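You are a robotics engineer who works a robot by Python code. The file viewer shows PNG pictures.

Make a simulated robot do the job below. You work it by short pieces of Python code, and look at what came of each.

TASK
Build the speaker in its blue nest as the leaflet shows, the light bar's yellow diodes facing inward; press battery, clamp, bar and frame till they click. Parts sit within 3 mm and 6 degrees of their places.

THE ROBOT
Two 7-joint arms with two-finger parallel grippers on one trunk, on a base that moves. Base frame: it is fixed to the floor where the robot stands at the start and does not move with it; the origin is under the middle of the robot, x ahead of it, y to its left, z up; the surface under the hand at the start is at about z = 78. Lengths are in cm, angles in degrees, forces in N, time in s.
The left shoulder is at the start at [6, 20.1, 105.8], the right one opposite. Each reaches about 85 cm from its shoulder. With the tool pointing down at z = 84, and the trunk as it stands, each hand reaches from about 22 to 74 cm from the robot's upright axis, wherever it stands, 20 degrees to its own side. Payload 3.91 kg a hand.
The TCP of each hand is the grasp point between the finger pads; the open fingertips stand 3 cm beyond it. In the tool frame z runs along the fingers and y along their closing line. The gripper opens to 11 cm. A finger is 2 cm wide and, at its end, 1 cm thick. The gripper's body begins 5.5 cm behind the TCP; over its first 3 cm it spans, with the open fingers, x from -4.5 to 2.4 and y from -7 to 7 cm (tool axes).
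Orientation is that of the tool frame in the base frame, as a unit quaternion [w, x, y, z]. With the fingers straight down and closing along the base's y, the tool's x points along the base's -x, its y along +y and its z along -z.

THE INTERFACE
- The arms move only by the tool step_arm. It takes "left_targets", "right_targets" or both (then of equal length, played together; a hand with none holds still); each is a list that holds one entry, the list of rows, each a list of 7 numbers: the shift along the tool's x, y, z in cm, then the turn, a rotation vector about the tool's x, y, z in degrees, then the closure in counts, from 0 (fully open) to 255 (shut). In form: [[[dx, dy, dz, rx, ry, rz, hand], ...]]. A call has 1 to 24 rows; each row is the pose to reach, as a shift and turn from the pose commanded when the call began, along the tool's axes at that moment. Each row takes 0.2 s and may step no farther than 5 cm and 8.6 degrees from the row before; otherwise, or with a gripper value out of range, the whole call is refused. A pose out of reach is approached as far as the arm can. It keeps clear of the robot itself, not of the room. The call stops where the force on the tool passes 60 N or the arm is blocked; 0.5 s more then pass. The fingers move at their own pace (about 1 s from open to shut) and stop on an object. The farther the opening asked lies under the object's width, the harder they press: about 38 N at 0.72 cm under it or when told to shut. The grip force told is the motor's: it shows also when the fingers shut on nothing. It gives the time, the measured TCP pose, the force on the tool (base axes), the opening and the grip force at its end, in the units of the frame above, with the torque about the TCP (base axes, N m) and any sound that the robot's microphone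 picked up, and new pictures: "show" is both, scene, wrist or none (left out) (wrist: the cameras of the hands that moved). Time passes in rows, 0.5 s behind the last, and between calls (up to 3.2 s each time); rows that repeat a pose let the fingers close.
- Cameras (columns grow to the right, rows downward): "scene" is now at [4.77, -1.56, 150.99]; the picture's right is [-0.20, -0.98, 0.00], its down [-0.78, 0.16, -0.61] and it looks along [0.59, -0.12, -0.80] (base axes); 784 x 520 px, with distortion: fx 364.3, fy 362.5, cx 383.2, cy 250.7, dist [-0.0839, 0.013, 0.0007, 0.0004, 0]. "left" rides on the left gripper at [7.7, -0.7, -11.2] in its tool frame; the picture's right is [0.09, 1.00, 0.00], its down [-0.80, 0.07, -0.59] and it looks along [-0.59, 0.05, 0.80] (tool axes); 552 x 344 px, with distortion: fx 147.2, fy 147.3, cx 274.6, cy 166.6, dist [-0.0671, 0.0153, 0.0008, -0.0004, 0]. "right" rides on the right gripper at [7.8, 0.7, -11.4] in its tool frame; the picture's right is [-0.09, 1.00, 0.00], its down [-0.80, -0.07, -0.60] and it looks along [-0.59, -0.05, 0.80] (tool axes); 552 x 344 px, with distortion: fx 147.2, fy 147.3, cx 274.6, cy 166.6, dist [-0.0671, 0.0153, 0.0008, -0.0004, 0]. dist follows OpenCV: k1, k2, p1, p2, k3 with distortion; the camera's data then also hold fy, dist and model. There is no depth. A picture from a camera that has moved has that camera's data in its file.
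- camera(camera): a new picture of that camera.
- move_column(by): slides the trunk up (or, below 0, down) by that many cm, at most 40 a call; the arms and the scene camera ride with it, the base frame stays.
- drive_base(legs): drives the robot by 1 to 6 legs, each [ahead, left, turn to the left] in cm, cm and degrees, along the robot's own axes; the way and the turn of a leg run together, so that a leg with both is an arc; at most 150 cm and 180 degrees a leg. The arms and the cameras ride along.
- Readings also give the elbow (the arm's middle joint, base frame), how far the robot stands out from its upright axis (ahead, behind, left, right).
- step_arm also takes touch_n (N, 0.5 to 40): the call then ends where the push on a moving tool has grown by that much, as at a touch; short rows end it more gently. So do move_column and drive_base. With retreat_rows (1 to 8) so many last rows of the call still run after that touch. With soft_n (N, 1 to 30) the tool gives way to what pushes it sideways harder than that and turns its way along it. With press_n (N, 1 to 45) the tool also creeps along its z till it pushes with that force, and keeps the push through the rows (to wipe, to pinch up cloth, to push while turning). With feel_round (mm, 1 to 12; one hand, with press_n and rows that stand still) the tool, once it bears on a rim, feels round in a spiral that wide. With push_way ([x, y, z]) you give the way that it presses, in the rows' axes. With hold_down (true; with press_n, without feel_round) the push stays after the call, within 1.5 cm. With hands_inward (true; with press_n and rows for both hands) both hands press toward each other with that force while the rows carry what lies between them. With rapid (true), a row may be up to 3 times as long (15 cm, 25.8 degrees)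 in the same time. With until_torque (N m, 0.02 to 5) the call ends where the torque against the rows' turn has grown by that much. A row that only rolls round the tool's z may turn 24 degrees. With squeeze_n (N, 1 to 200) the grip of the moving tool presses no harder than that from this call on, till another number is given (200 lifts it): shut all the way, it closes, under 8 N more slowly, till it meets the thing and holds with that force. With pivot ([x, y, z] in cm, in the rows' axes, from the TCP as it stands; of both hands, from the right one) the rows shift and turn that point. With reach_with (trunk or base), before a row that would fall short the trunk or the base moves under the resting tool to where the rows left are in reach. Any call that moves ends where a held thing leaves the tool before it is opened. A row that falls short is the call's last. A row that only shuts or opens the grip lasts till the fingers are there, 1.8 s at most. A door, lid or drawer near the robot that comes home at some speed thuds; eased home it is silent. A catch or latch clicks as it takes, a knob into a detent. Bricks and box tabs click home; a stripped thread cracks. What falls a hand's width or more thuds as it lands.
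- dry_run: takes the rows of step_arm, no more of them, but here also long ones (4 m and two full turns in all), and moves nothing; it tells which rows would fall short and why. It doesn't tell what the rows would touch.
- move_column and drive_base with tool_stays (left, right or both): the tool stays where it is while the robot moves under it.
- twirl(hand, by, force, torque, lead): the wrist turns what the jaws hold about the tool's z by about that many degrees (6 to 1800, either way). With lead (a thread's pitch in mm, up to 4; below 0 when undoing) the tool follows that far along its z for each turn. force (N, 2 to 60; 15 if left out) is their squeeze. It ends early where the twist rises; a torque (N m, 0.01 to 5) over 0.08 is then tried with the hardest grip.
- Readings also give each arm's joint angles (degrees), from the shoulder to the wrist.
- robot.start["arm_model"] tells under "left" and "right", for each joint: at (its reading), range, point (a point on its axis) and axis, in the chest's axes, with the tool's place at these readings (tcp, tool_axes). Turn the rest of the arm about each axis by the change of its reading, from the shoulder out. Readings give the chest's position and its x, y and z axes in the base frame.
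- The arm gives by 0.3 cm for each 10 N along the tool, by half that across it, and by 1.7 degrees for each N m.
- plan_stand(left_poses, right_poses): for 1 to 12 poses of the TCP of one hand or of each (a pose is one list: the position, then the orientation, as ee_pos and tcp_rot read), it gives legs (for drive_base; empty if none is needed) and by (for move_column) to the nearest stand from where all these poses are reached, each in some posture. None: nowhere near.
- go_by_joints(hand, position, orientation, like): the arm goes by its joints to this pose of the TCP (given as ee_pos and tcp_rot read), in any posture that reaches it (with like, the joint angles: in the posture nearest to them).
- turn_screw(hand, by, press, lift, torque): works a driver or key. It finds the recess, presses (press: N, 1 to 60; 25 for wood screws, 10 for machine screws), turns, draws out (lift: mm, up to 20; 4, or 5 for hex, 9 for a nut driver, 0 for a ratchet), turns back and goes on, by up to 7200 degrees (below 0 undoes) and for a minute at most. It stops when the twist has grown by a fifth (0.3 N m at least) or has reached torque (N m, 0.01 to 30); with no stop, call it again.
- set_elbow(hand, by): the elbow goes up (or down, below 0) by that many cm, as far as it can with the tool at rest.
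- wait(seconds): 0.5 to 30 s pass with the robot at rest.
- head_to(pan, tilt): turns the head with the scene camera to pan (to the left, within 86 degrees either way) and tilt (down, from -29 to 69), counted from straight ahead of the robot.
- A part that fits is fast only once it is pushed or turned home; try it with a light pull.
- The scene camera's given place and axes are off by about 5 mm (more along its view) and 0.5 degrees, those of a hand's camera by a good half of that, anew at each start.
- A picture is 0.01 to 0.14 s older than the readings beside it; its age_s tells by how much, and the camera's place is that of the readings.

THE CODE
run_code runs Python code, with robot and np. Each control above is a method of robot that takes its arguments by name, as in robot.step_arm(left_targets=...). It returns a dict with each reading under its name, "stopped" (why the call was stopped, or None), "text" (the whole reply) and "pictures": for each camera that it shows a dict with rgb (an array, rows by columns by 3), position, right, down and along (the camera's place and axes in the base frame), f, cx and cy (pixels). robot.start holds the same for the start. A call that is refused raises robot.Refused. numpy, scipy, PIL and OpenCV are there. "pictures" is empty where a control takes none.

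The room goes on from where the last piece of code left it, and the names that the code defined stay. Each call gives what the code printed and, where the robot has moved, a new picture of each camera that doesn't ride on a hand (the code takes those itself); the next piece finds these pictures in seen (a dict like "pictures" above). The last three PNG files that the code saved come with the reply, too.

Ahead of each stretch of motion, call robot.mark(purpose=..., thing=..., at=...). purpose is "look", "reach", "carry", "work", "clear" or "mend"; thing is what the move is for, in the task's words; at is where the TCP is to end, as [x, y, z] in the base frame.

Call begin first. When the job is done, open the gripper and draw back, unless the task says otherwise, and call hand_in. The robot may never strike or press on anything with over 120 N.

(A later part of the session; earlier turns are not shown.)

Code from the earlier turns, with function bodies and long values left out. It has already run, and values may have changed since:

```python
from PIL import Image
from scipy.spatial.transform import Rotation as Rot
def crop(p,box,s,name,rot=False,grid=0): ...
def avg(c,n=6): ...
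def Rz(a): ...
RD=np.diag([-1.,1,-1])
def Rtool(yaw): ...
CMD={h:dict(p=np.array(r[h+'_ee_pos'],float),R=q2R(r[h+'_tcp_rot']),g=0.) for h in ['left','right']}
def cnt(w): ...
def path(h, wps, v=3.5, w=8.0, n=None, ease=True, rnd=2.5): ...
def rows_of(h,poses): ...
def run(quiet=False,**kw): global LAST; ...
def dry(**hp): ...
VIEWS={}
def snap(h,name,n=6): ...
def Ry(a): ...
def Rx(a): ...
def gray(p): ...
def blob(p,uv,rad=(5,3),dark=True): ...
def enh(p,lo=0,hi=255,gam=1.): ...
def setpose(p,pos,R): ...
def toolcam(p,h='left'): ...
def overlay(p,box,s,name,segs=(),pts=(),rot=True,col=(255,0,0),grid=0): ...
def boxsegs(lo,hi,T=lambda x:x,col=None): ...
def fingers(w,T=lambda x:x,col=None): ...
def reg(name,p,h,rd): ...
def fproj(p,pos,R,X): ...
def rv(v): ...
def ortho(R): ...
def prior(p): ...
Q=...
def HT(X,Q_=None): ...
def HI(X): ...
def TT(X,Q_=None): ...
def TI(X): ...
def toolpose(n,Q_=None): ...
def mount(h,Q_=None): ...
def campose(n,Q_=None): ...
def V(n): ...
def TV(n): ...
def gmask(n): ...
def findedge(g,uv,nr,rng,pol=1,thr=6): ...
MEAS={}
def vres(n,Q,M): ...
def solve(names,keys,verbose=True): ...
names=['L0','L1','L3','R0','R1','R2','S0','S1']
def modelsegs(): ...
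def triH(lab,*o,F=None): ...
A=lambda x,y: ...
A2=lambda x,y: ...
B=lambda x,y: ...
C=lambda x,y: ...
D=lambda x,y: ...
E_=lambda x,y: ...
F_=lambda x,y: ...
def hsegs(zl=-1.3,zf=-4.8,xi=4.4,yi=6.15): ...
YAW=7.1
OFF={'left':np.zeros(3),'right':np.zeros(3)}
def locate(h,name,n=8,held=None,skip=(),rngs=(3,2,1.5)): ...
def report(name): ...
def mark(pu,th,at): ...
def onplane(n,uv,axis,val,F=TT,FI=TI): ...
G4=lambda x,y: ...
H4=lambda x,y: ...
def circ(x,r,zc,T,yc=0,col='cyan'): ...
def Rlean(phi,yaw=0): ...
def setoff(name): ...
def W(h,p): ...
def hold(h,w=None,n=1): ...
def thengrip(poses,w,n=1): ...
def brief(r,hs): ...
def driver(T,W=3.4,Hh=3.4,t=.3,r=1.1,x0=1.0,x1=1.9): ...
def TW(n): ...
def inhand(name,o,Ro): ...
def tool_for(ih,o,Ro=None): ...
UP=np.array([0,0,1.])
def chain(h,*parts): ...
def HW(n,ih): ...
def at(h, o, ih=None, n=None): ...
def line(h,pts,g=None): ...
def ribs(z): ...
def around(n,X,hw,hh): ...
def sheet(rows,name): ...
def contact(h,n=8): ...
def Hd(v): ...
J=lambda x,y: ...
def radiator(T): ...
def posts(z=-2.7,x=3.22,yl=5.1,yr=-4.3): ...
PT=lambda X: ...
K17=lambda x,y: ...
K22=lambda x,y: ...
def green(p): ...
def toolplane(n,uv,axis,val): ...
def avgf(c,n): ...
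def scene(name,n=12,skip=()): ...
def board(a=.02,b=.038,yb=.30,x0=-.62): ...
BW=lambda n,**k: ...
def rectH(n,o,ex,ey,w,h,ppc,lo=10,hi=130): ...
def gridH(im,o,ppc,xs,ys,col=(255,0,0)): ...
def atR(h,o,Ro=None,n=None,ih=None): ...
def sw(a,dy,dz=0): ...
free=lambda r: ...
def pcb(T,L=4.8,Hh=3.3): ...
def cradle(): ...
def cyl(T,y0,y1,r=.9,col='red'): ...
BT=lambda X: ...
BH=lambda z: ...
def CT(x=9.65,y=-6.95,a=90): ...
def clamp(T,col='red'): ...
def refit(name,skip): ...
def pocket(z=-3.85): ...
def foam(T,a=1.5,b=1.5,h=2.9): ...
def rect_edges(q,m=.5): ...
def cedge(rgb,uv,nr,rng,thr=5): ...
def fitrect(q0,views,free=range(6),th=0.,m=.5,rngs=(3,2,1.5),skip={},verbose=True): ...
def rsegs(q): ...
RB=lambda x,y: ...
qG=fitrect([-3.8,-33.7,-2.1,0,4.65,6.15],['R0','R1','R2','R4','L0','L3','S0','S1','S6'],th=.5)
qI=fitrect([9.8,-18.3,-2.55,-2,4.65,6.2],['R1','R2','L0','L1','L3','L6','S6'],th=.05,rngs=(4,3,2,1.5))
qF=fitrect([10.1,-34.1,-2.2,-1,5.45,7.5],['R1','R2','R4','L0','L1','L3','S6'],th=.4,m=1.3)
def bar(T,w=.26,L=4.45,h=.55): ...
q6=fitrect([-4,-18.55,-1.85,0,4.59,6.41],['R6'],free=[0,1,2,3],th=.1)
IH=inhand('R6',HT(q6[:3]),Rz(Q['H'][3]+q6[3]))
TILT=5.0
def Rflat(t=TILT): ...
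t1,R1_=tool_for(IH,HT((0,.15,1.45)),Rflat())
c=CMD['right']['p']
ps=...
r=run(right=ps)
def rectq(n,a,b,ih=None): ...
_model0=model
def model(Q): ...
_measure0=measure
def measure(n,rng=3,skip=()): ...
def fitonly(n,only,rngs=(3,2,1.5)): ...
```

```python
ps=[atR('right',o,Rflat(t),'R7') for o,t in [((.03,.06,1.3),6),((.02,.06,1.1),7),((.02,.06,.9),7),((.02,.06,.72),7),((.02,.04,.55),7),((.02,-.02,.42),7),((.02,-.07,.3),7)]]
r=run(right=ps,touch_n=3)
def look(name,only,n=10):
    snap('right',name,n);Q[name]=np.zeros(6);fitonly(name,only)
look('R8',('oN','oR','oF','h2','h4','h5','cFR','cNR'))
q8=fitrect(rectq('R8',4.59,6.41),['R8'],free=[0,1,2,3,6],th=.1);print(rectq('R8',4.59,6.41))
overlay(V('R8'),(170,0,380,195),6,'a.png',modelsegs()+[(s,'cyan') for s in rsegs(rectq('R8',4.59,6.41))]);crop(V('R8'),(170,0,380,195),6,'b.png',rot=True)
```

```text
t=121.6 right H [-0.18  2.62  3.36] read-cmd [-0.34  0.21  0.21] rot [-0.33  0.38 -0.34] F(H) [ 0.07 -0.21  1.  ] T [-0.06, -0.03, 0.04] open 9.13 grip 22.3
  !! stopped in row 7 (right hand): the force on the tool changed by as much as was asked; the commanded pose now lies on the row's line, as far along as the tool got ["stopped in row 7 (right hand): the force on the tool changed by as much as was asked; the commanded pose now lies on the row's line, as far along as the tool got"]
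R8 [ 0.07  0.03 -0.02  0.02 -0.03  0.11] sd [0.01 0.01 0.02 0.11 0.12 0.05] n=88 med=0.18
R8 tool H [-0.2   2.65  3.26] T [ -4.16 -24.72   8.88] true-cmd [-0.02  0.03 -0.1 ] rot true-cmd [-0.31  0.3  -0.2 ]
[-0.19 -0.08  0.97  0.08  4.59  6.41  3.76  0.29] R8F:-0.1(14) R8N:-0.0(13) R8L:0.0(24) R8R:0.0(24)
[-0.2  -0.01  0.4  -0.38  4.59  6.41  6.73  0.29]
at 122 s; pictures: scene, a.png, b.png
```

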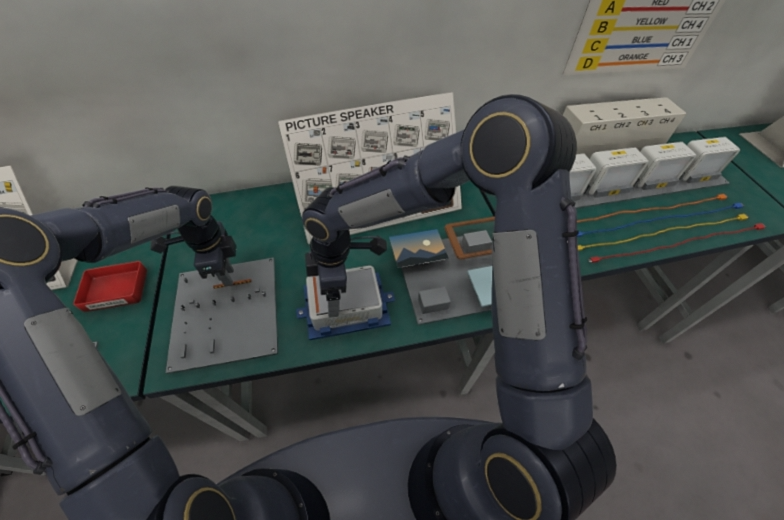

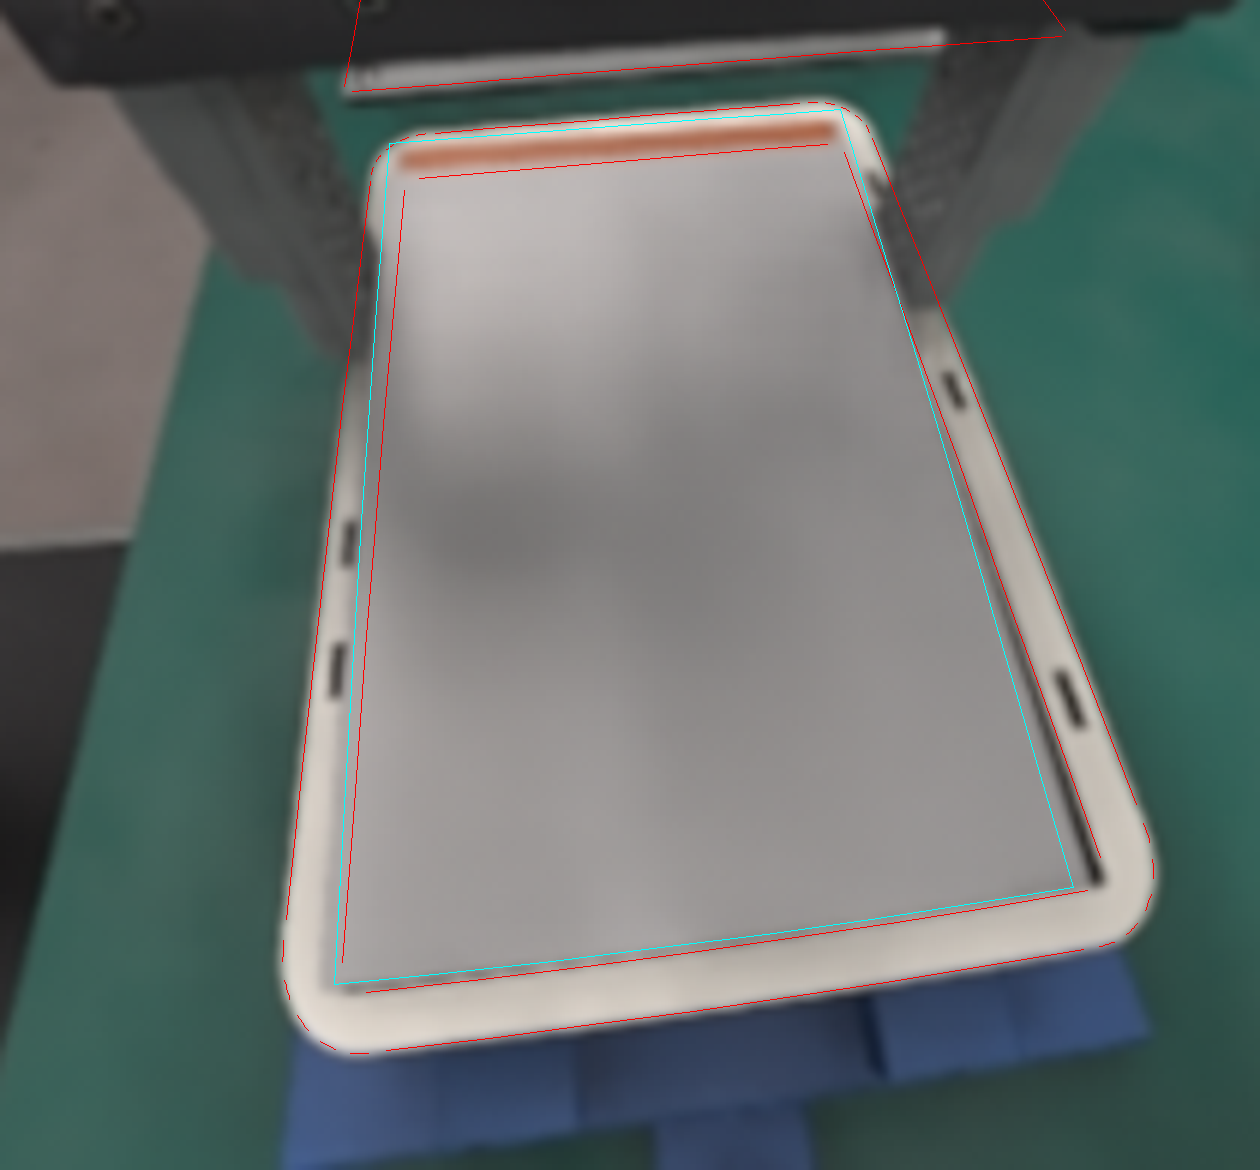

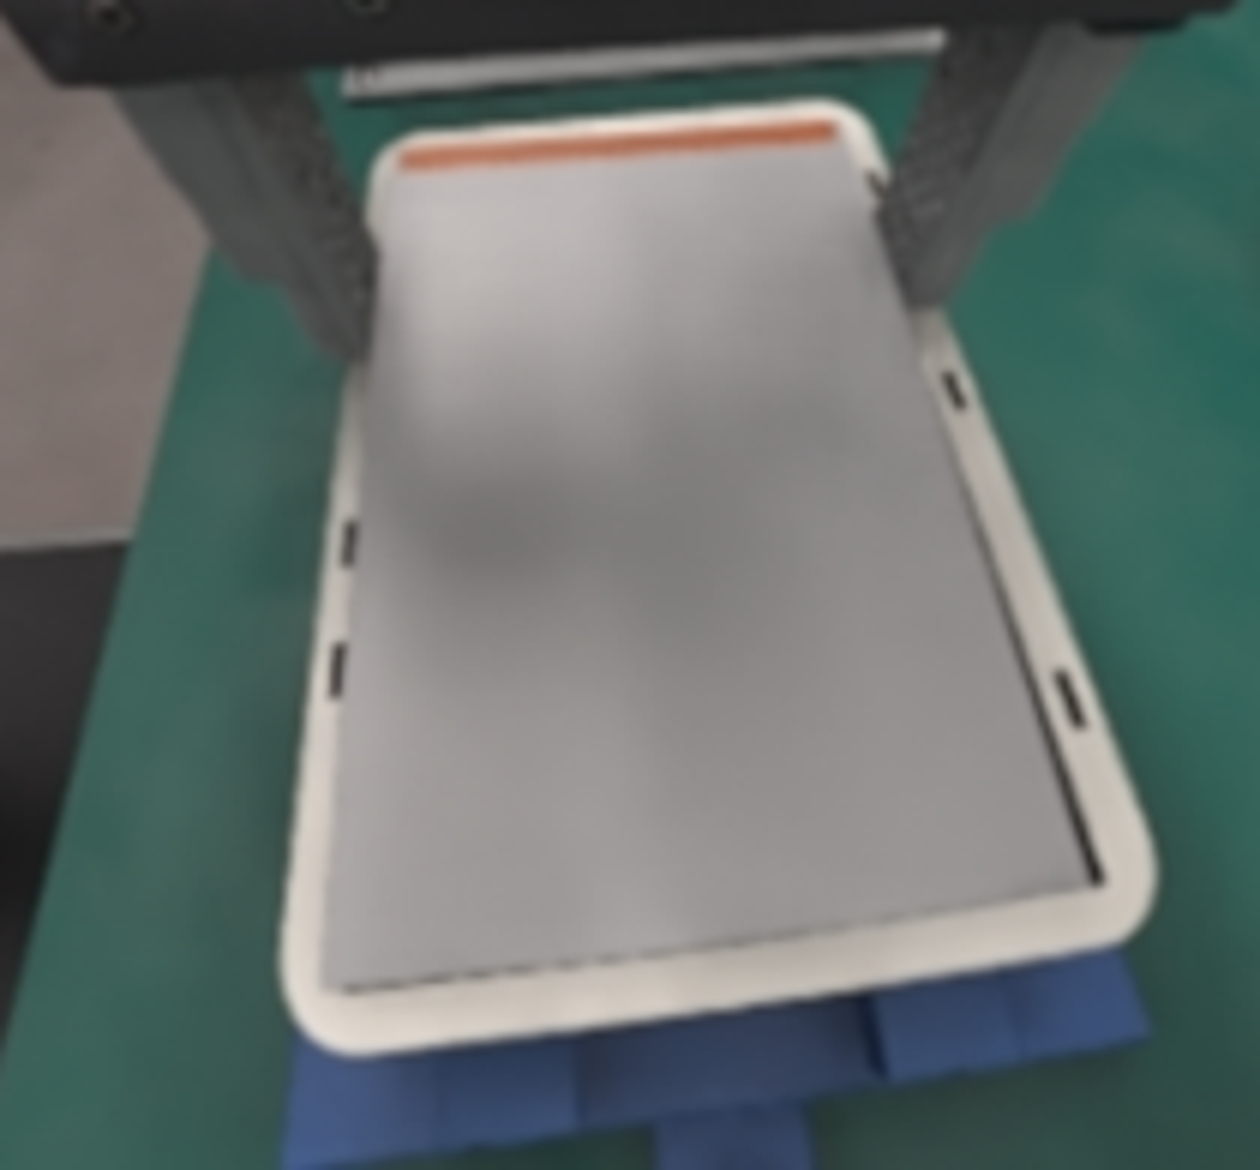

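```python
c=dict(CMD['right'])
r=run(right=line('right',[c['p']+Hd((.06,.03,.05)),c['p']+Hd((.12,.05,.05))]))
look('R9',('oN','oR','oF','oL','h1','h2','h5','c'))
q9=fitrect(q8+[.15,.05,0,0,0,0,0,0],['R9'],free=[0,1,2,3,6],th=.1);print(rectq('R9',4.59,6.41))
crop(V('R9'),(170,0,380,195),6,'b.png',rot=True)
```

```text
t=122.2 right H [0.04 2.83 3.43] read-cmd [0.08 0.18 0.02] rot [-0.25  0.3  -0.35] F(H) [-0.46 -0.45 -0.2 ] T [0.0, 0.05, -0.01] open 9.13 grip 22.3
R9 [-0.03 -0.09 -0.1  -0.03 -0.02  0.13] sd [0.01 0.01 0.01 0.07 0.1  0.05] n=135 med=0.14
R9 tool H [-0.06  2.71  3.29] T [ -4.03 -24.66   8.92] true-cmd [-0.    0.04 -0.11] rot true-cmd [-0.21  0.28 -0.17]
[-0.09 -0.08  0.86 -0.12  4.59  6.41  4.98  0.29] R9F:-0.1(15) R9N:-0.0(13) R9L:0.0(24) R9R:0.0(24)
[-0.06  0.05  0.43 -0.35  4.59  6.41  6.82  0.26]
at 122 s; pictures: scene, b.png
```

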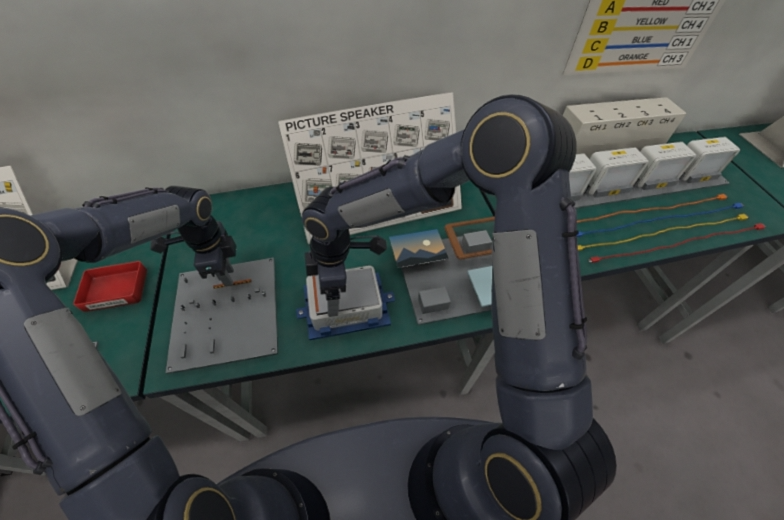

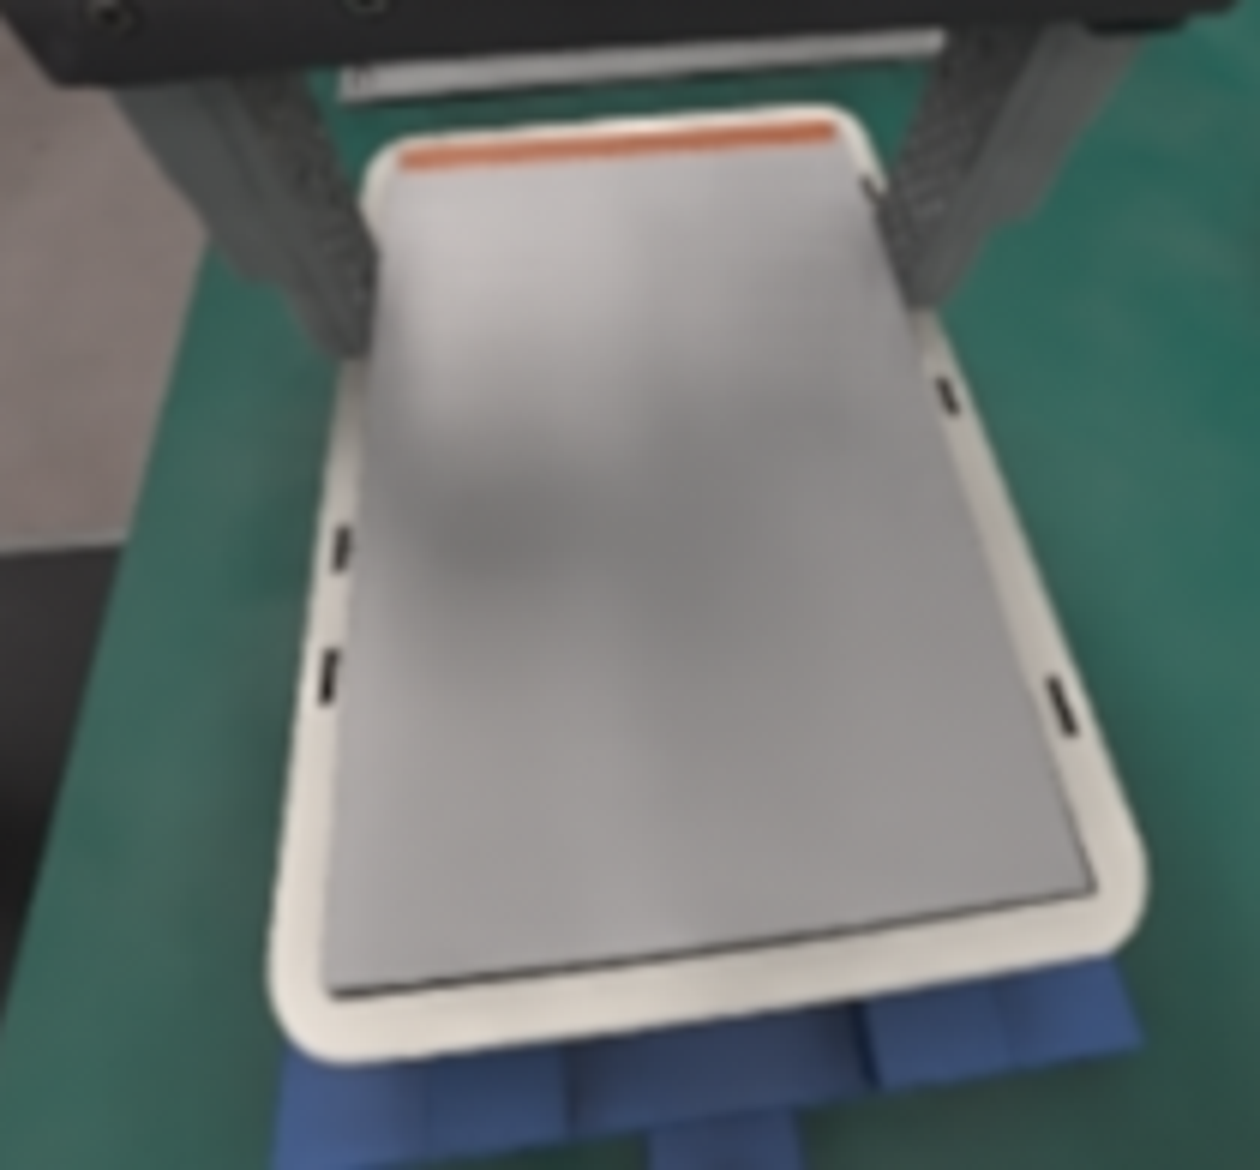

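```python
def about(c,piv,dR,d=(0,0,0)):
    dR=Rz(Q['H'][3])@dR@Rz(-Q['H'][3]);pv=c['p']+c['R']@np.array(piv,float)
    return (pv+dR@(c['p']-pv)+Hd(d),dR@c['R'],c['g'])
c=dict(CMD['right'])
r=run(right=[about(c,(1,0,3),Rz(.2)@Rx(.3),(.03,0,0)),about(c,(1,0,3),Rz(.33)@Rx(.8),(.05,0,0))])
look('R10',('oN','oR','oF','h1','h2','h4','h5','cFR','cNR'))
print(rectq('R10',4.59,6.41))
crop(V('R10'),(170,0,380,195),5,'b.png',rot=True)
```

```text
t=122.7 right H [0.25 2.83 3.45] read-cmd [0.24 0.24 0.03] rot [-0.23  0.22 -0.27] F(H) [-0.38  0.15 -0.3 ] T [0.03, 0.03, -0.03] open 9.13 grip 21.9
R10 [-0.06 -0.11 -0.08  0.02  0.01 -0.06] sd [0.01 0.01 0.02 0.11 0.12 0.05] n=90 med=0.19
R10 tool H [0.04 2.71 3.35] T [ -3.93 -24.66   8.97] true-cmd [ 0.04  0.1  -0.07] rot true-cmd [-0.16  0.24 -0.32]
[ 0.05  0.1   0.45 -0.17  4.59  6.41  7.68  0.22]
at 123 s; pictures: scene, b.png
```

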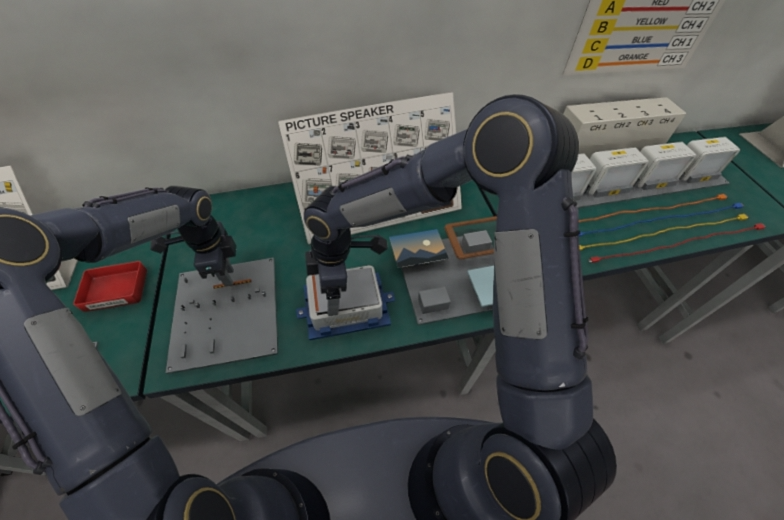

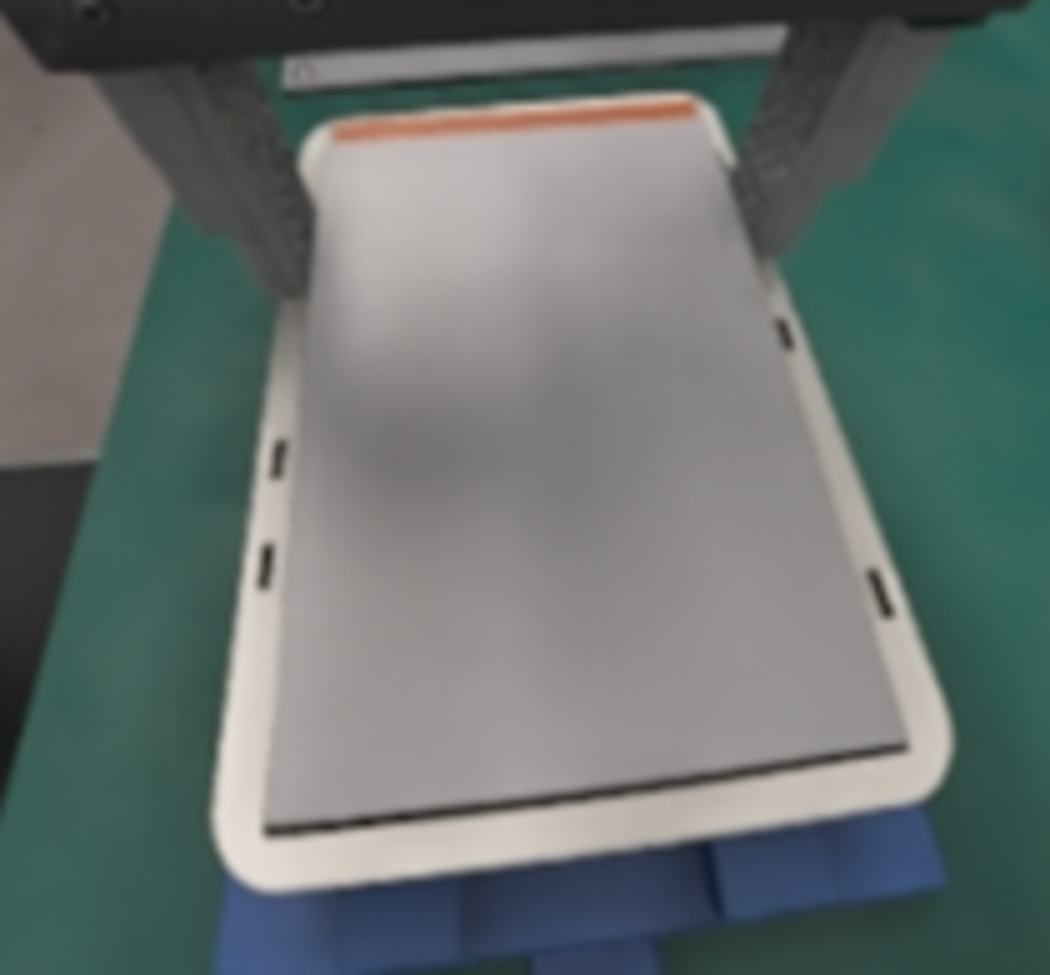

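```python
c=dict(CMD['right'])
r=run(right=[about(c,(1,0,3),Rx(a),d) for a,d in [(.8,(0,0,-.02)),(1.7,(0,-.02,-.05)),(2.7,(0,-.08,-.08)),(3.6,(0,-.17,-.1))]])
look('R11',('oN','oR','oF','h1','h2','h4','h5','cFR','cNR'))
print(rectq('R11',4.59,6.41))
crop(V('R11'),(170,0,380,195),5,'b.png',rot=True)
```

```text
t=123.8 right H [0.08 2.43 3.44] read-cmd [0.07 0.19 0.09] rot [-0.24  0.16 -0.18] F(H) [-0.51  1.58  0.1 ] T [-0.01, 0.0, 0.02] open 9.13 grip 22.4
R11 [-0.01 -0.08 -0.02  0.01  0.05 -0.09] sd [0.01 0.01 0.02 0.11 0.11 0.06] n=83 med=0.29
R11 tool H [0.01 2.37 3.3 ] T [ -3.95 -25.     8.93] true-cmd [ 0.01  0.11 -0.04] rot true-cmd [-0.24  0.09 -0.24]
[ 0.03 -0.06  0.25 -0.07  4.59  6.41 11.18  0.07]
at 124 s; pictures: scene, b.png
```

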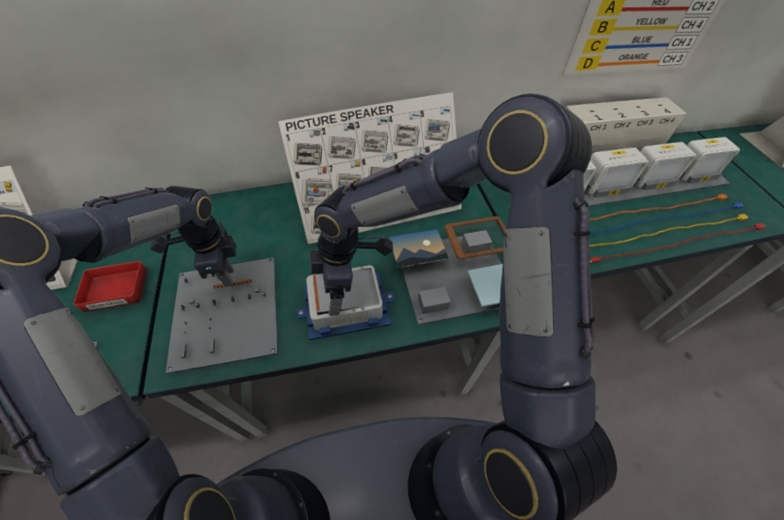

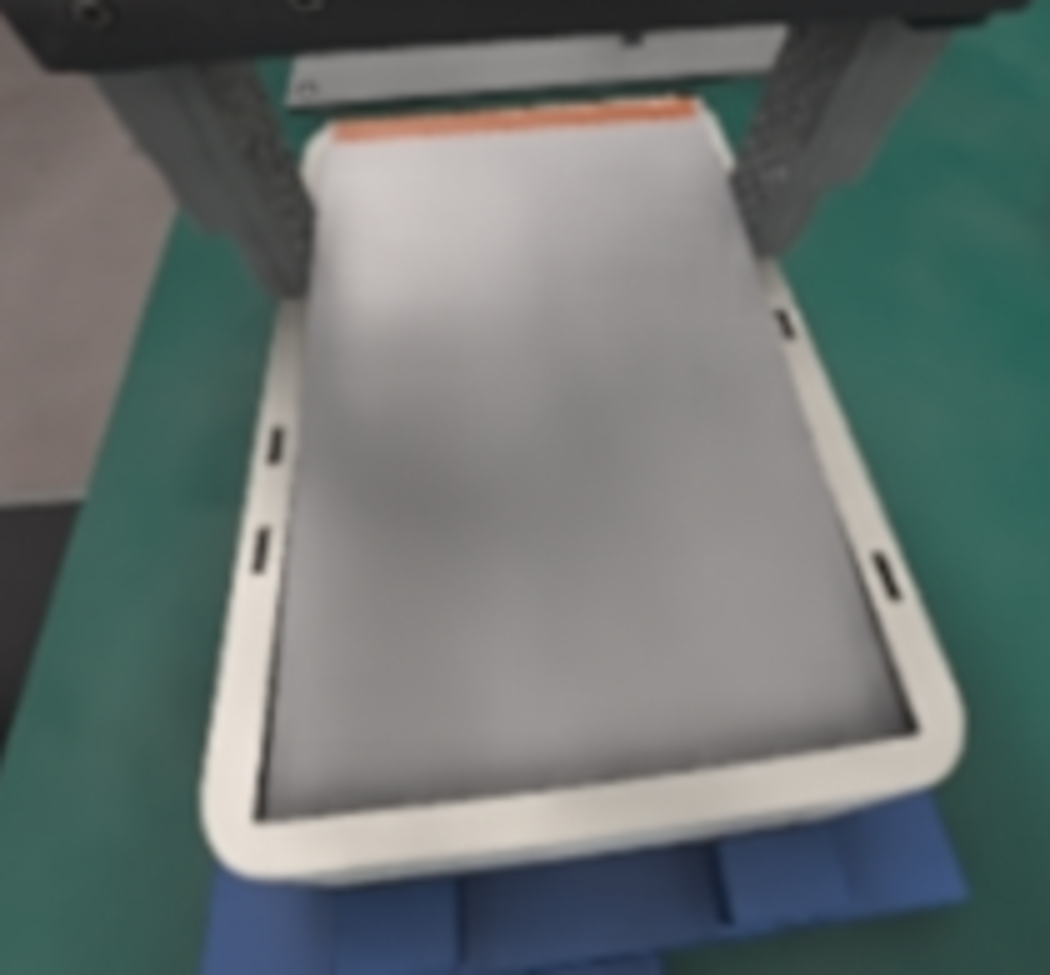

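```python
import inspect
overlay(V('R11'),(170,0,380,195),4,'a.png',[],rot=True)
Image.fromarray(avg('scene',4)['rgb']).save('b.png')
```

```text
at 124 s; pictures: a.png, b.png
```

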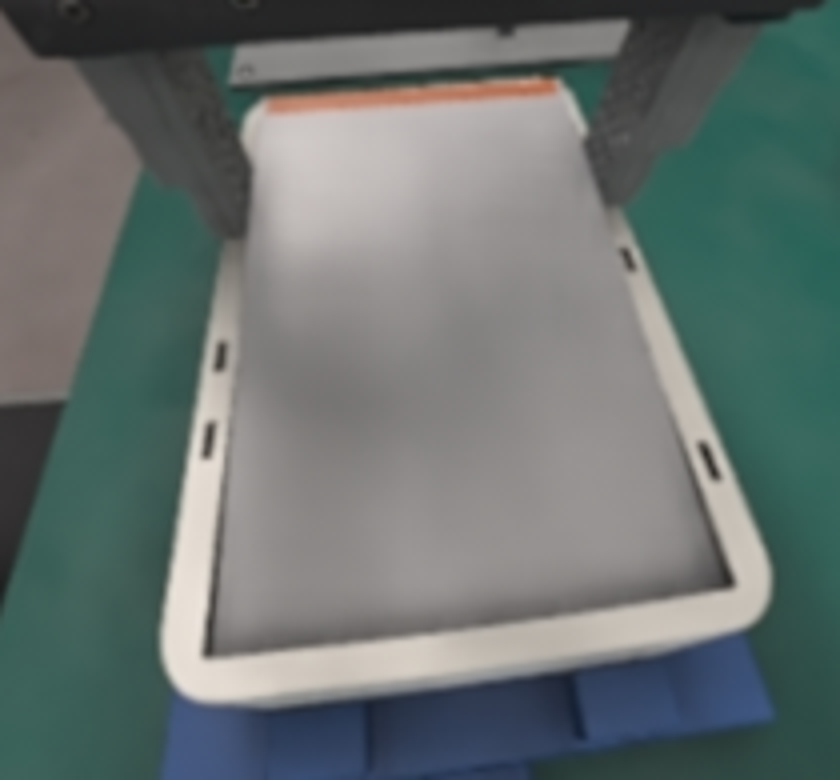

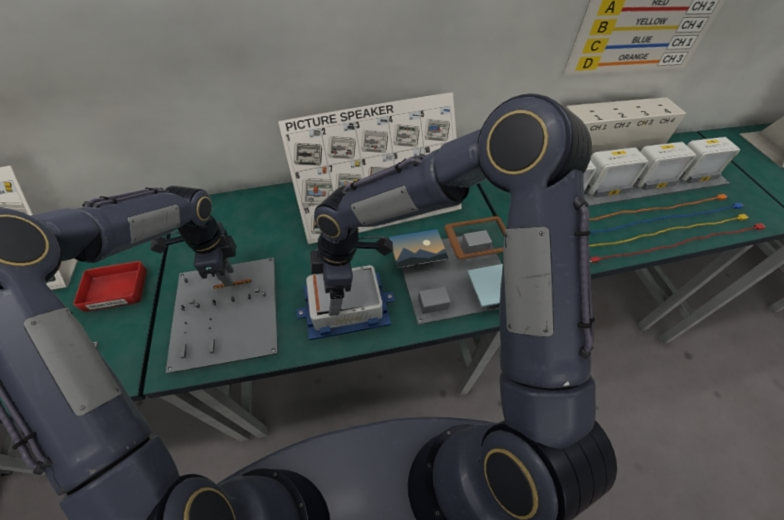

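```python
mark('clear','grey plate',CMD['right']['p'])
r=run(right=hold('right',10.4,1))
look('R12',('oN','oR','oF','h1','h2','h4','h5','cFR','cNR'))
q0=[0,0,-.85,0,4.59,6.41]
a=overlay(V('R12'),(170,0,380,195),4,None,[],rot=True)
b=overlay(V('R12'),(170,0,380,195),4,None,rsegs(q0),rot=True)
sheet([[a,b]],'a.png')
p=avg('scene',10);crop(p,(295,250,400,335),9,'b.png')
```

```text
t=124.5 right H [0.06 2.38 3.39] read-cmd [0.06 0.14 0.04] rot [-0.24  0.16 -0.18] F(H) [-0.43 -0.25  0.2 ] T [0.01, -0.07, -0.01] open 10.43 grip 0.1
  !! None ['left_mean force: [0.13, -0.25, -0.13]', 'right_mean force: [-0.15, 0.38, 0.55]']
R12 [-0.01 -0.08 -0.02  0.02  0.06 -0.09] sd [0.01 0.01 0.02 0.11 0.11 0.06] n=91 med=0.32
R12 tool H [-0.01  2.31  3.24] T [ -3.97 -25.06   8.87] true-cmd [-0.    0.06 -0.1 ] rot true-cmd [-0.24  0.11 -0.24]
at 125 s; pictures: scene, a.png, b.png
```

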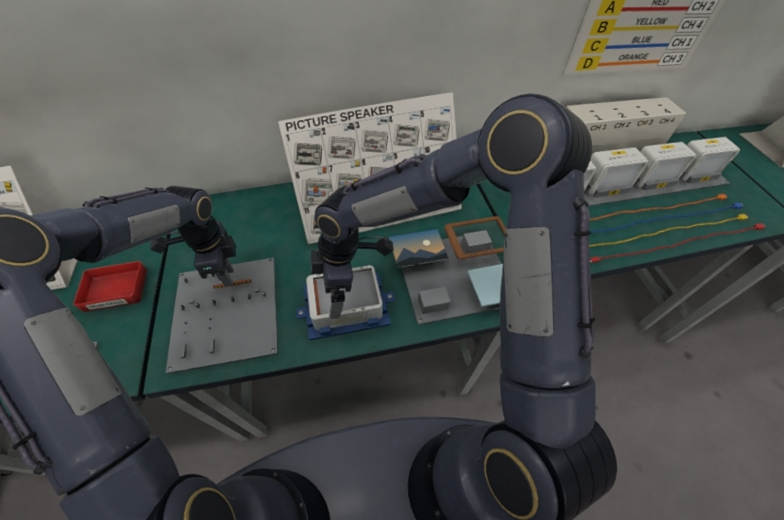

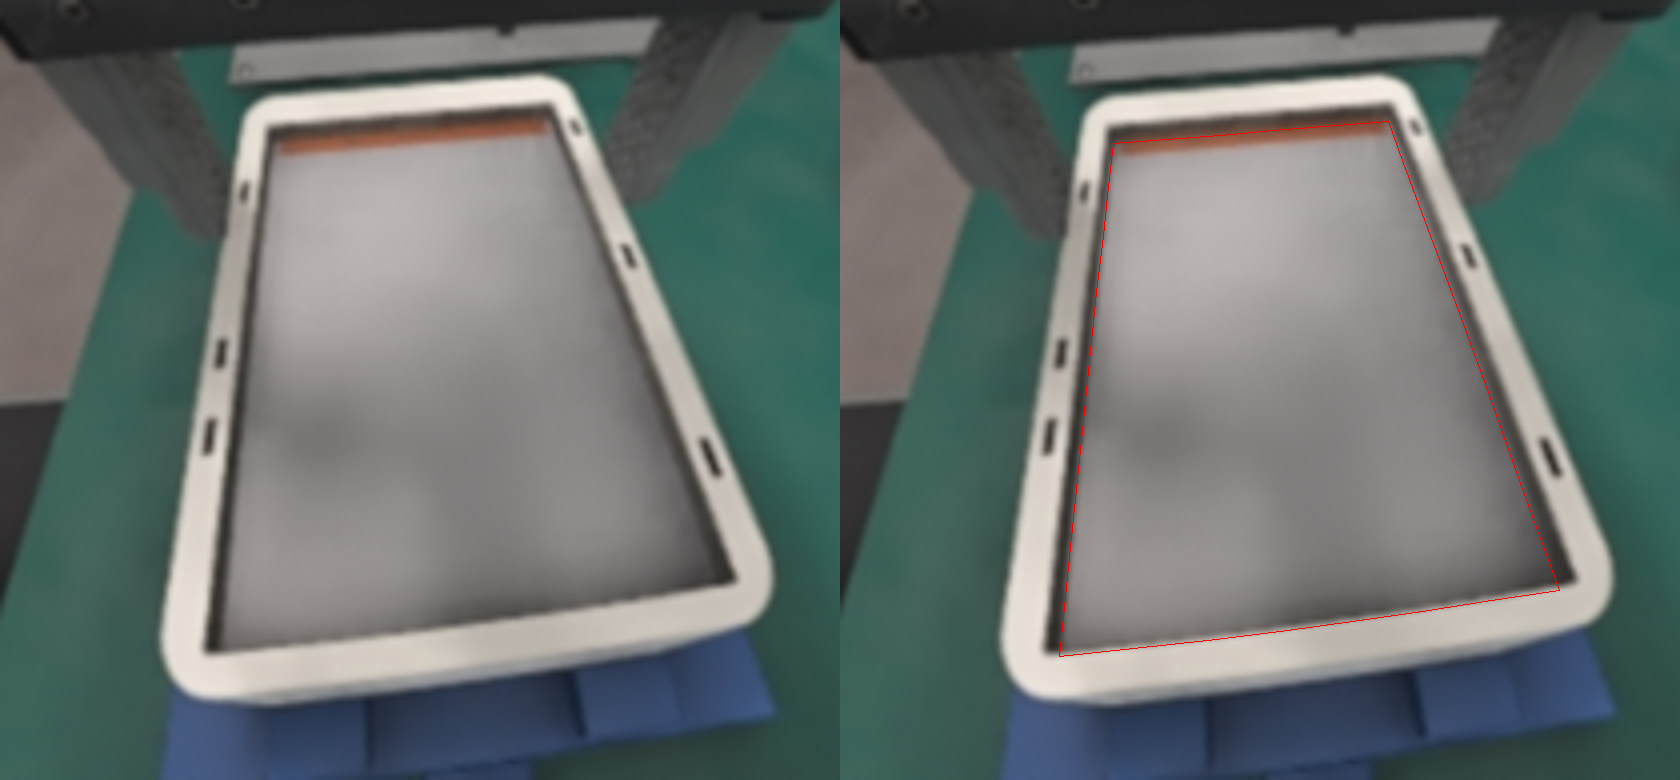

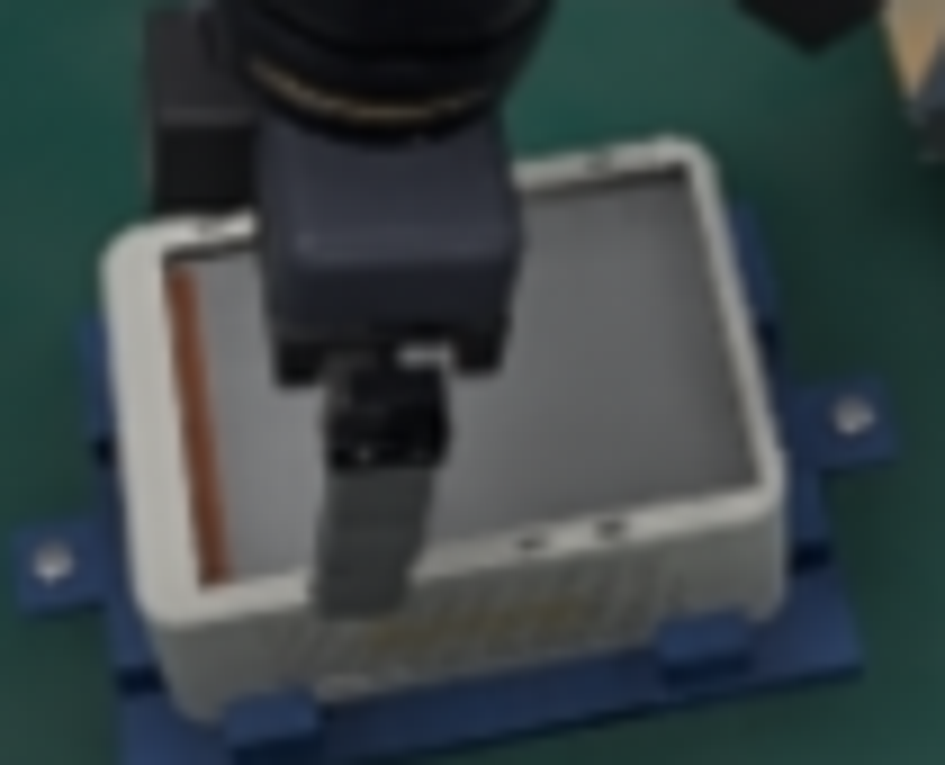

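```python
locate('left','L48',16)
bx=around('L48',TT((6.42,-1.8,.5)),50,70)
a=overlay(V('L48'),bx,7,None,[],rot=True)
b=overlay(V('L48'),bx,7,None,bar(CT(6.42,-1.8,0))+fingers(2.33,TW('L48'),'cyan'),rot=True)
sheet([[a,b]],'a.png')
bx=around('R12',HT((0,6.2,-.5)),48,18)
a=overlay(enh(V('R12'),0,200,.7),bx,14,None,[],rot=True)
b=overlay(enh(V('R12'),0,200,.7),bx,14,None,rsegs(q0)+boxsegs((-4.68,-6.48,0),(4.68,6.48,0),HT,'cyan')+boxsegs((-4.45,5.8,-.85),(4.45,6.4,-.85),HT,'yellow'),rot=True)
sheet([[a],[b]],'b.png')
crop(p,(195,262,275,312),14,'c.png')
```

```text
L48 [-0.07 -0.01 -0.03  0.02  0.02  0.05] sd [0.03 0.09 0.03 0.11 0.11 0.1 ] n=36 med=0.07
L48 tool H [10.63 25.59  0.22] T [ 6.66 -1.77  5.85] true-cmd [-0.12 -0.11  0.37] rot true-cmd [ 0.12 -0.01 -0.11]
at 125 s; pictures: a.png, b.png, c.png
```

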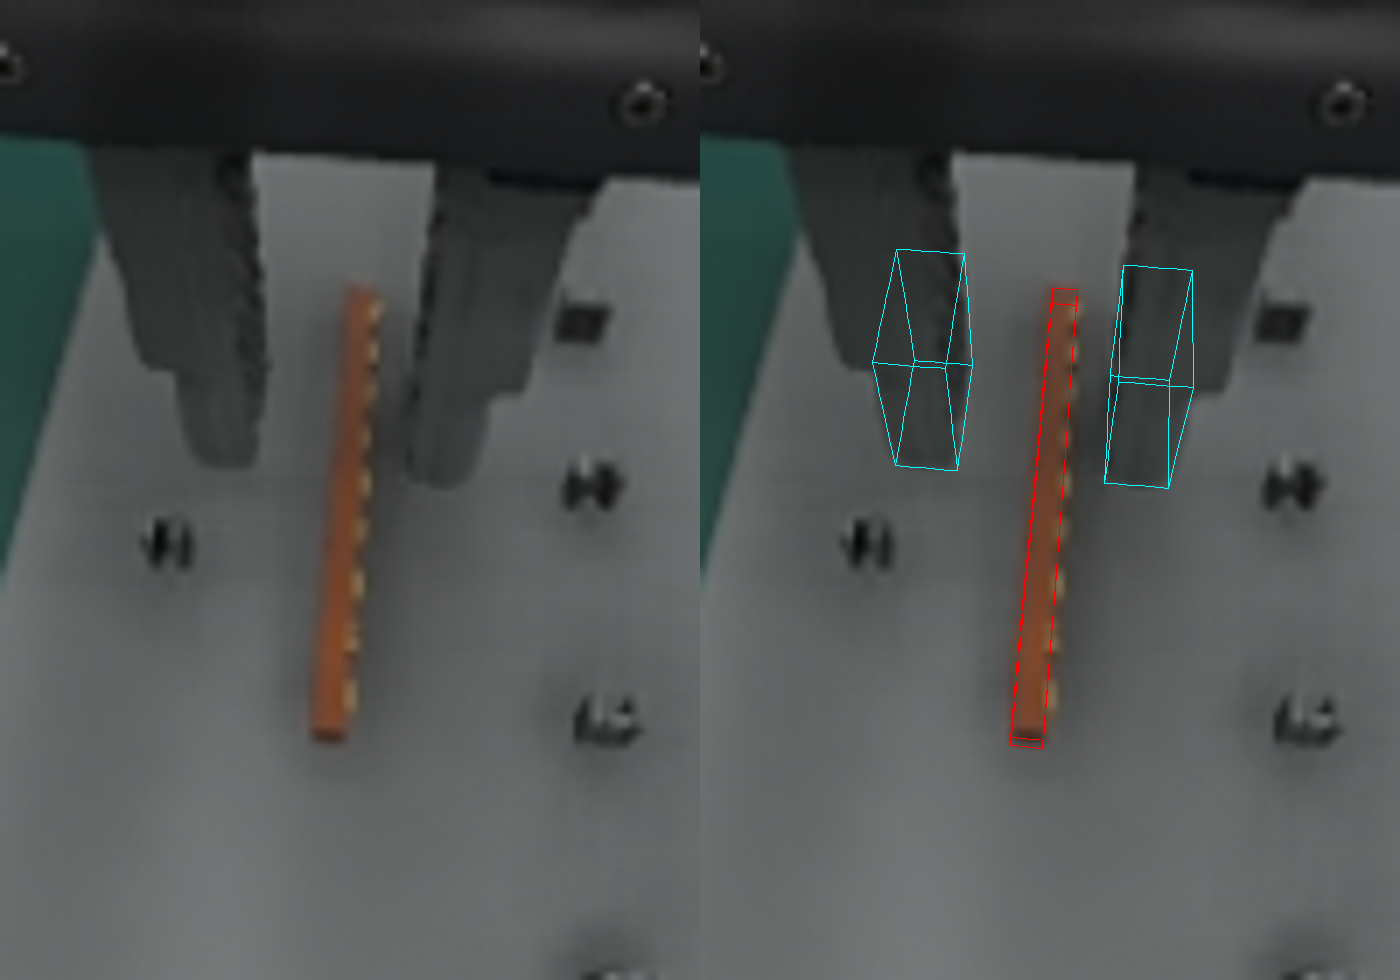

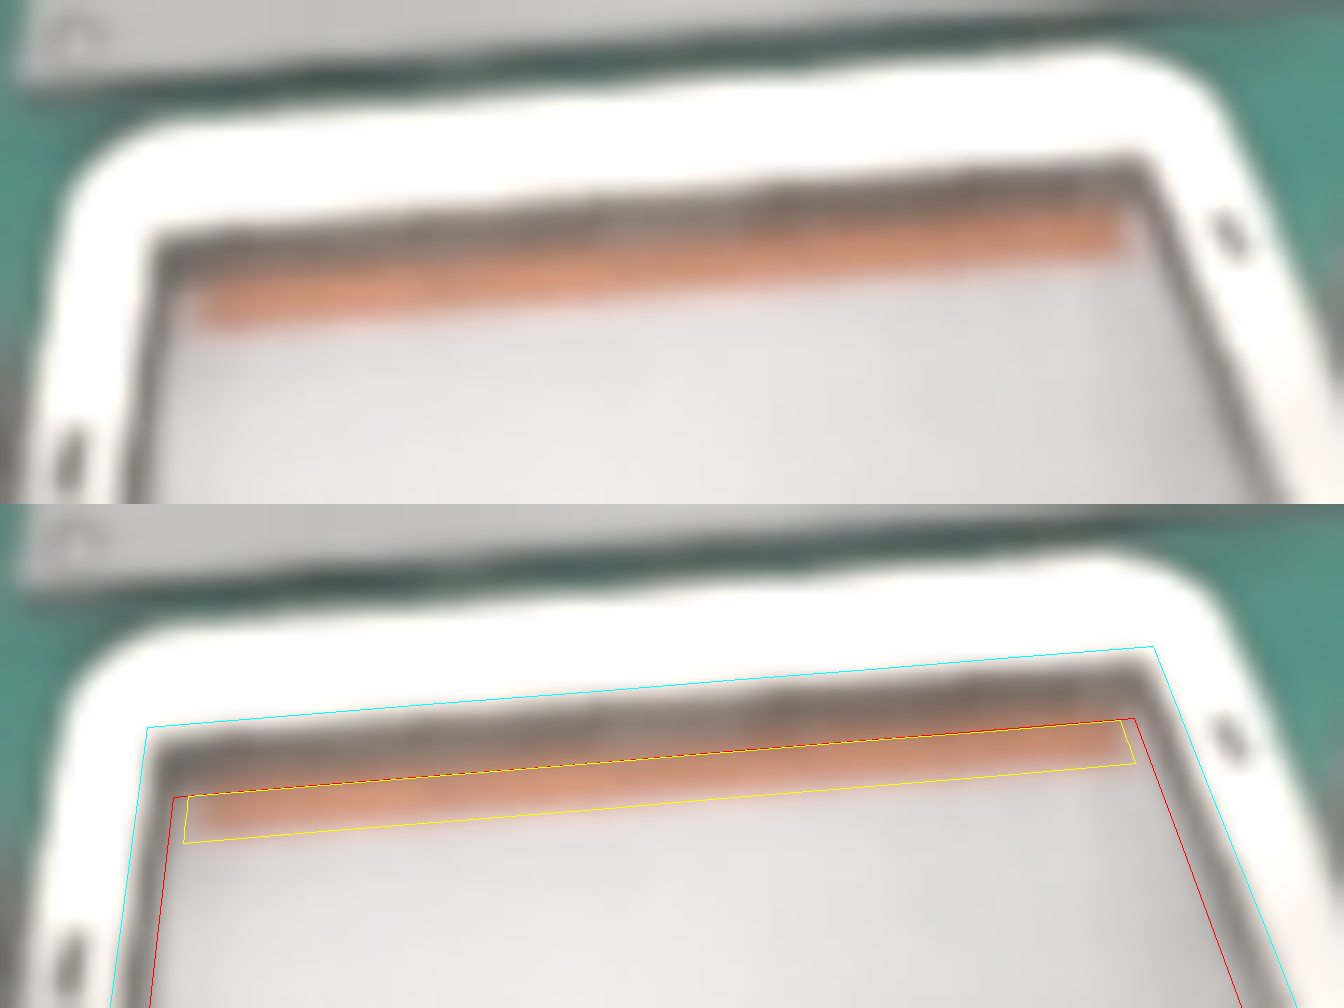

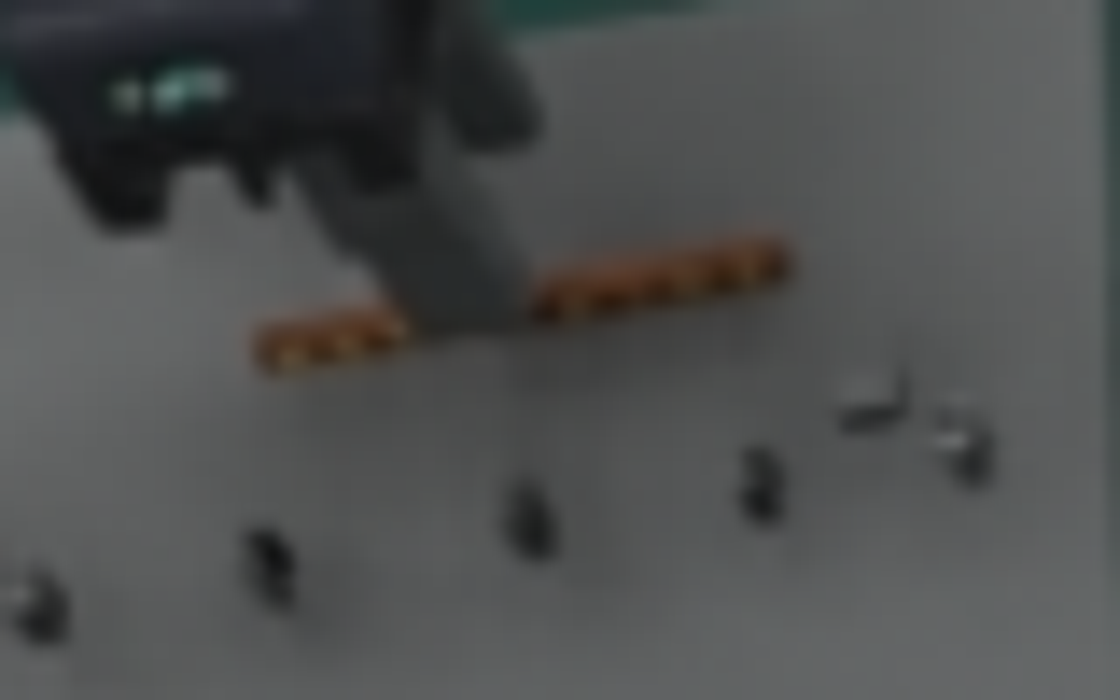

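```python
print(YAW,qG,qI,qF)
setoff('R12');print(OFF)
c=CMD['right']
tg=W('right',HT((qG[0],qG[1]+2.0,4.3)))
ps=path('right',[(c['p']+UP*3.6,None,None),(W('right',HT((qG[0]+.5,qG[1]+6,6.8))),Rtool(90+qG[3]),10.6),(tg,None,10.6)],v=3.8)
dry(right=ps)
mark('reach','light guide',tg)
r=run(right=ps)
snap('right','R13',12);Q['R13']=np.zeros(6);report('R13')
overlay(V('R13'),(120,0,500,260),3.6,'a.png',rsegs(qG)+rsegs(qI)+rsegs(qF),rot=True)
scene('S9')
a=overlay(V('S9'),(295,250,400,335),8,None,[],rot=False)
b=overlay(V('S9'),(295,250,400,335),8,None,rsegs(q0)+boxsegs((-4.45,5.8,-.85),(4.45,6.4,-.85),HT,'yellow'),rot=False)
sheet([[a,b]],'b.png')
```

```text
7.1 [ -4.03 -33.65  -1.42  -0.05   4.53   5.95] [  9.51 -18.63  -2.06   0.1    4.53   6.07] [  9.49 -33.93  -1.54  -0.27   5.29   7.34]
{'left': array([-0.13, -0.14,  0.38]), 'right': array([-0.  ,  0.06, -0.1 ])}
every row is in reach
t=128.0 right H [ -3.98 -31.52   4.5 ] read-cmd [0.03 0.19 0.09] rot [ 0.23  0.26 -0.08] F(H) [-0.15 -0.38 -0.3 ] T [0.02, 0.0, 0.01] open 10.43 grip 0.2
R13 tool H [ -4.1  -31.57   4.45] T [ -8.05 -58.94  10.07] true-cmd [-0.08  0.13  0.04] rot true-cmd [ 0.15  0.27 -0.14]
S9 [-0.   -0.01 -0.05  0.05  0.04 -0.06] sd [0.07 0.07 0.06 0.05 0.05 0.05] n=279 med=0.19
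at 128 s; pictures: scene, a.png, b.png
```

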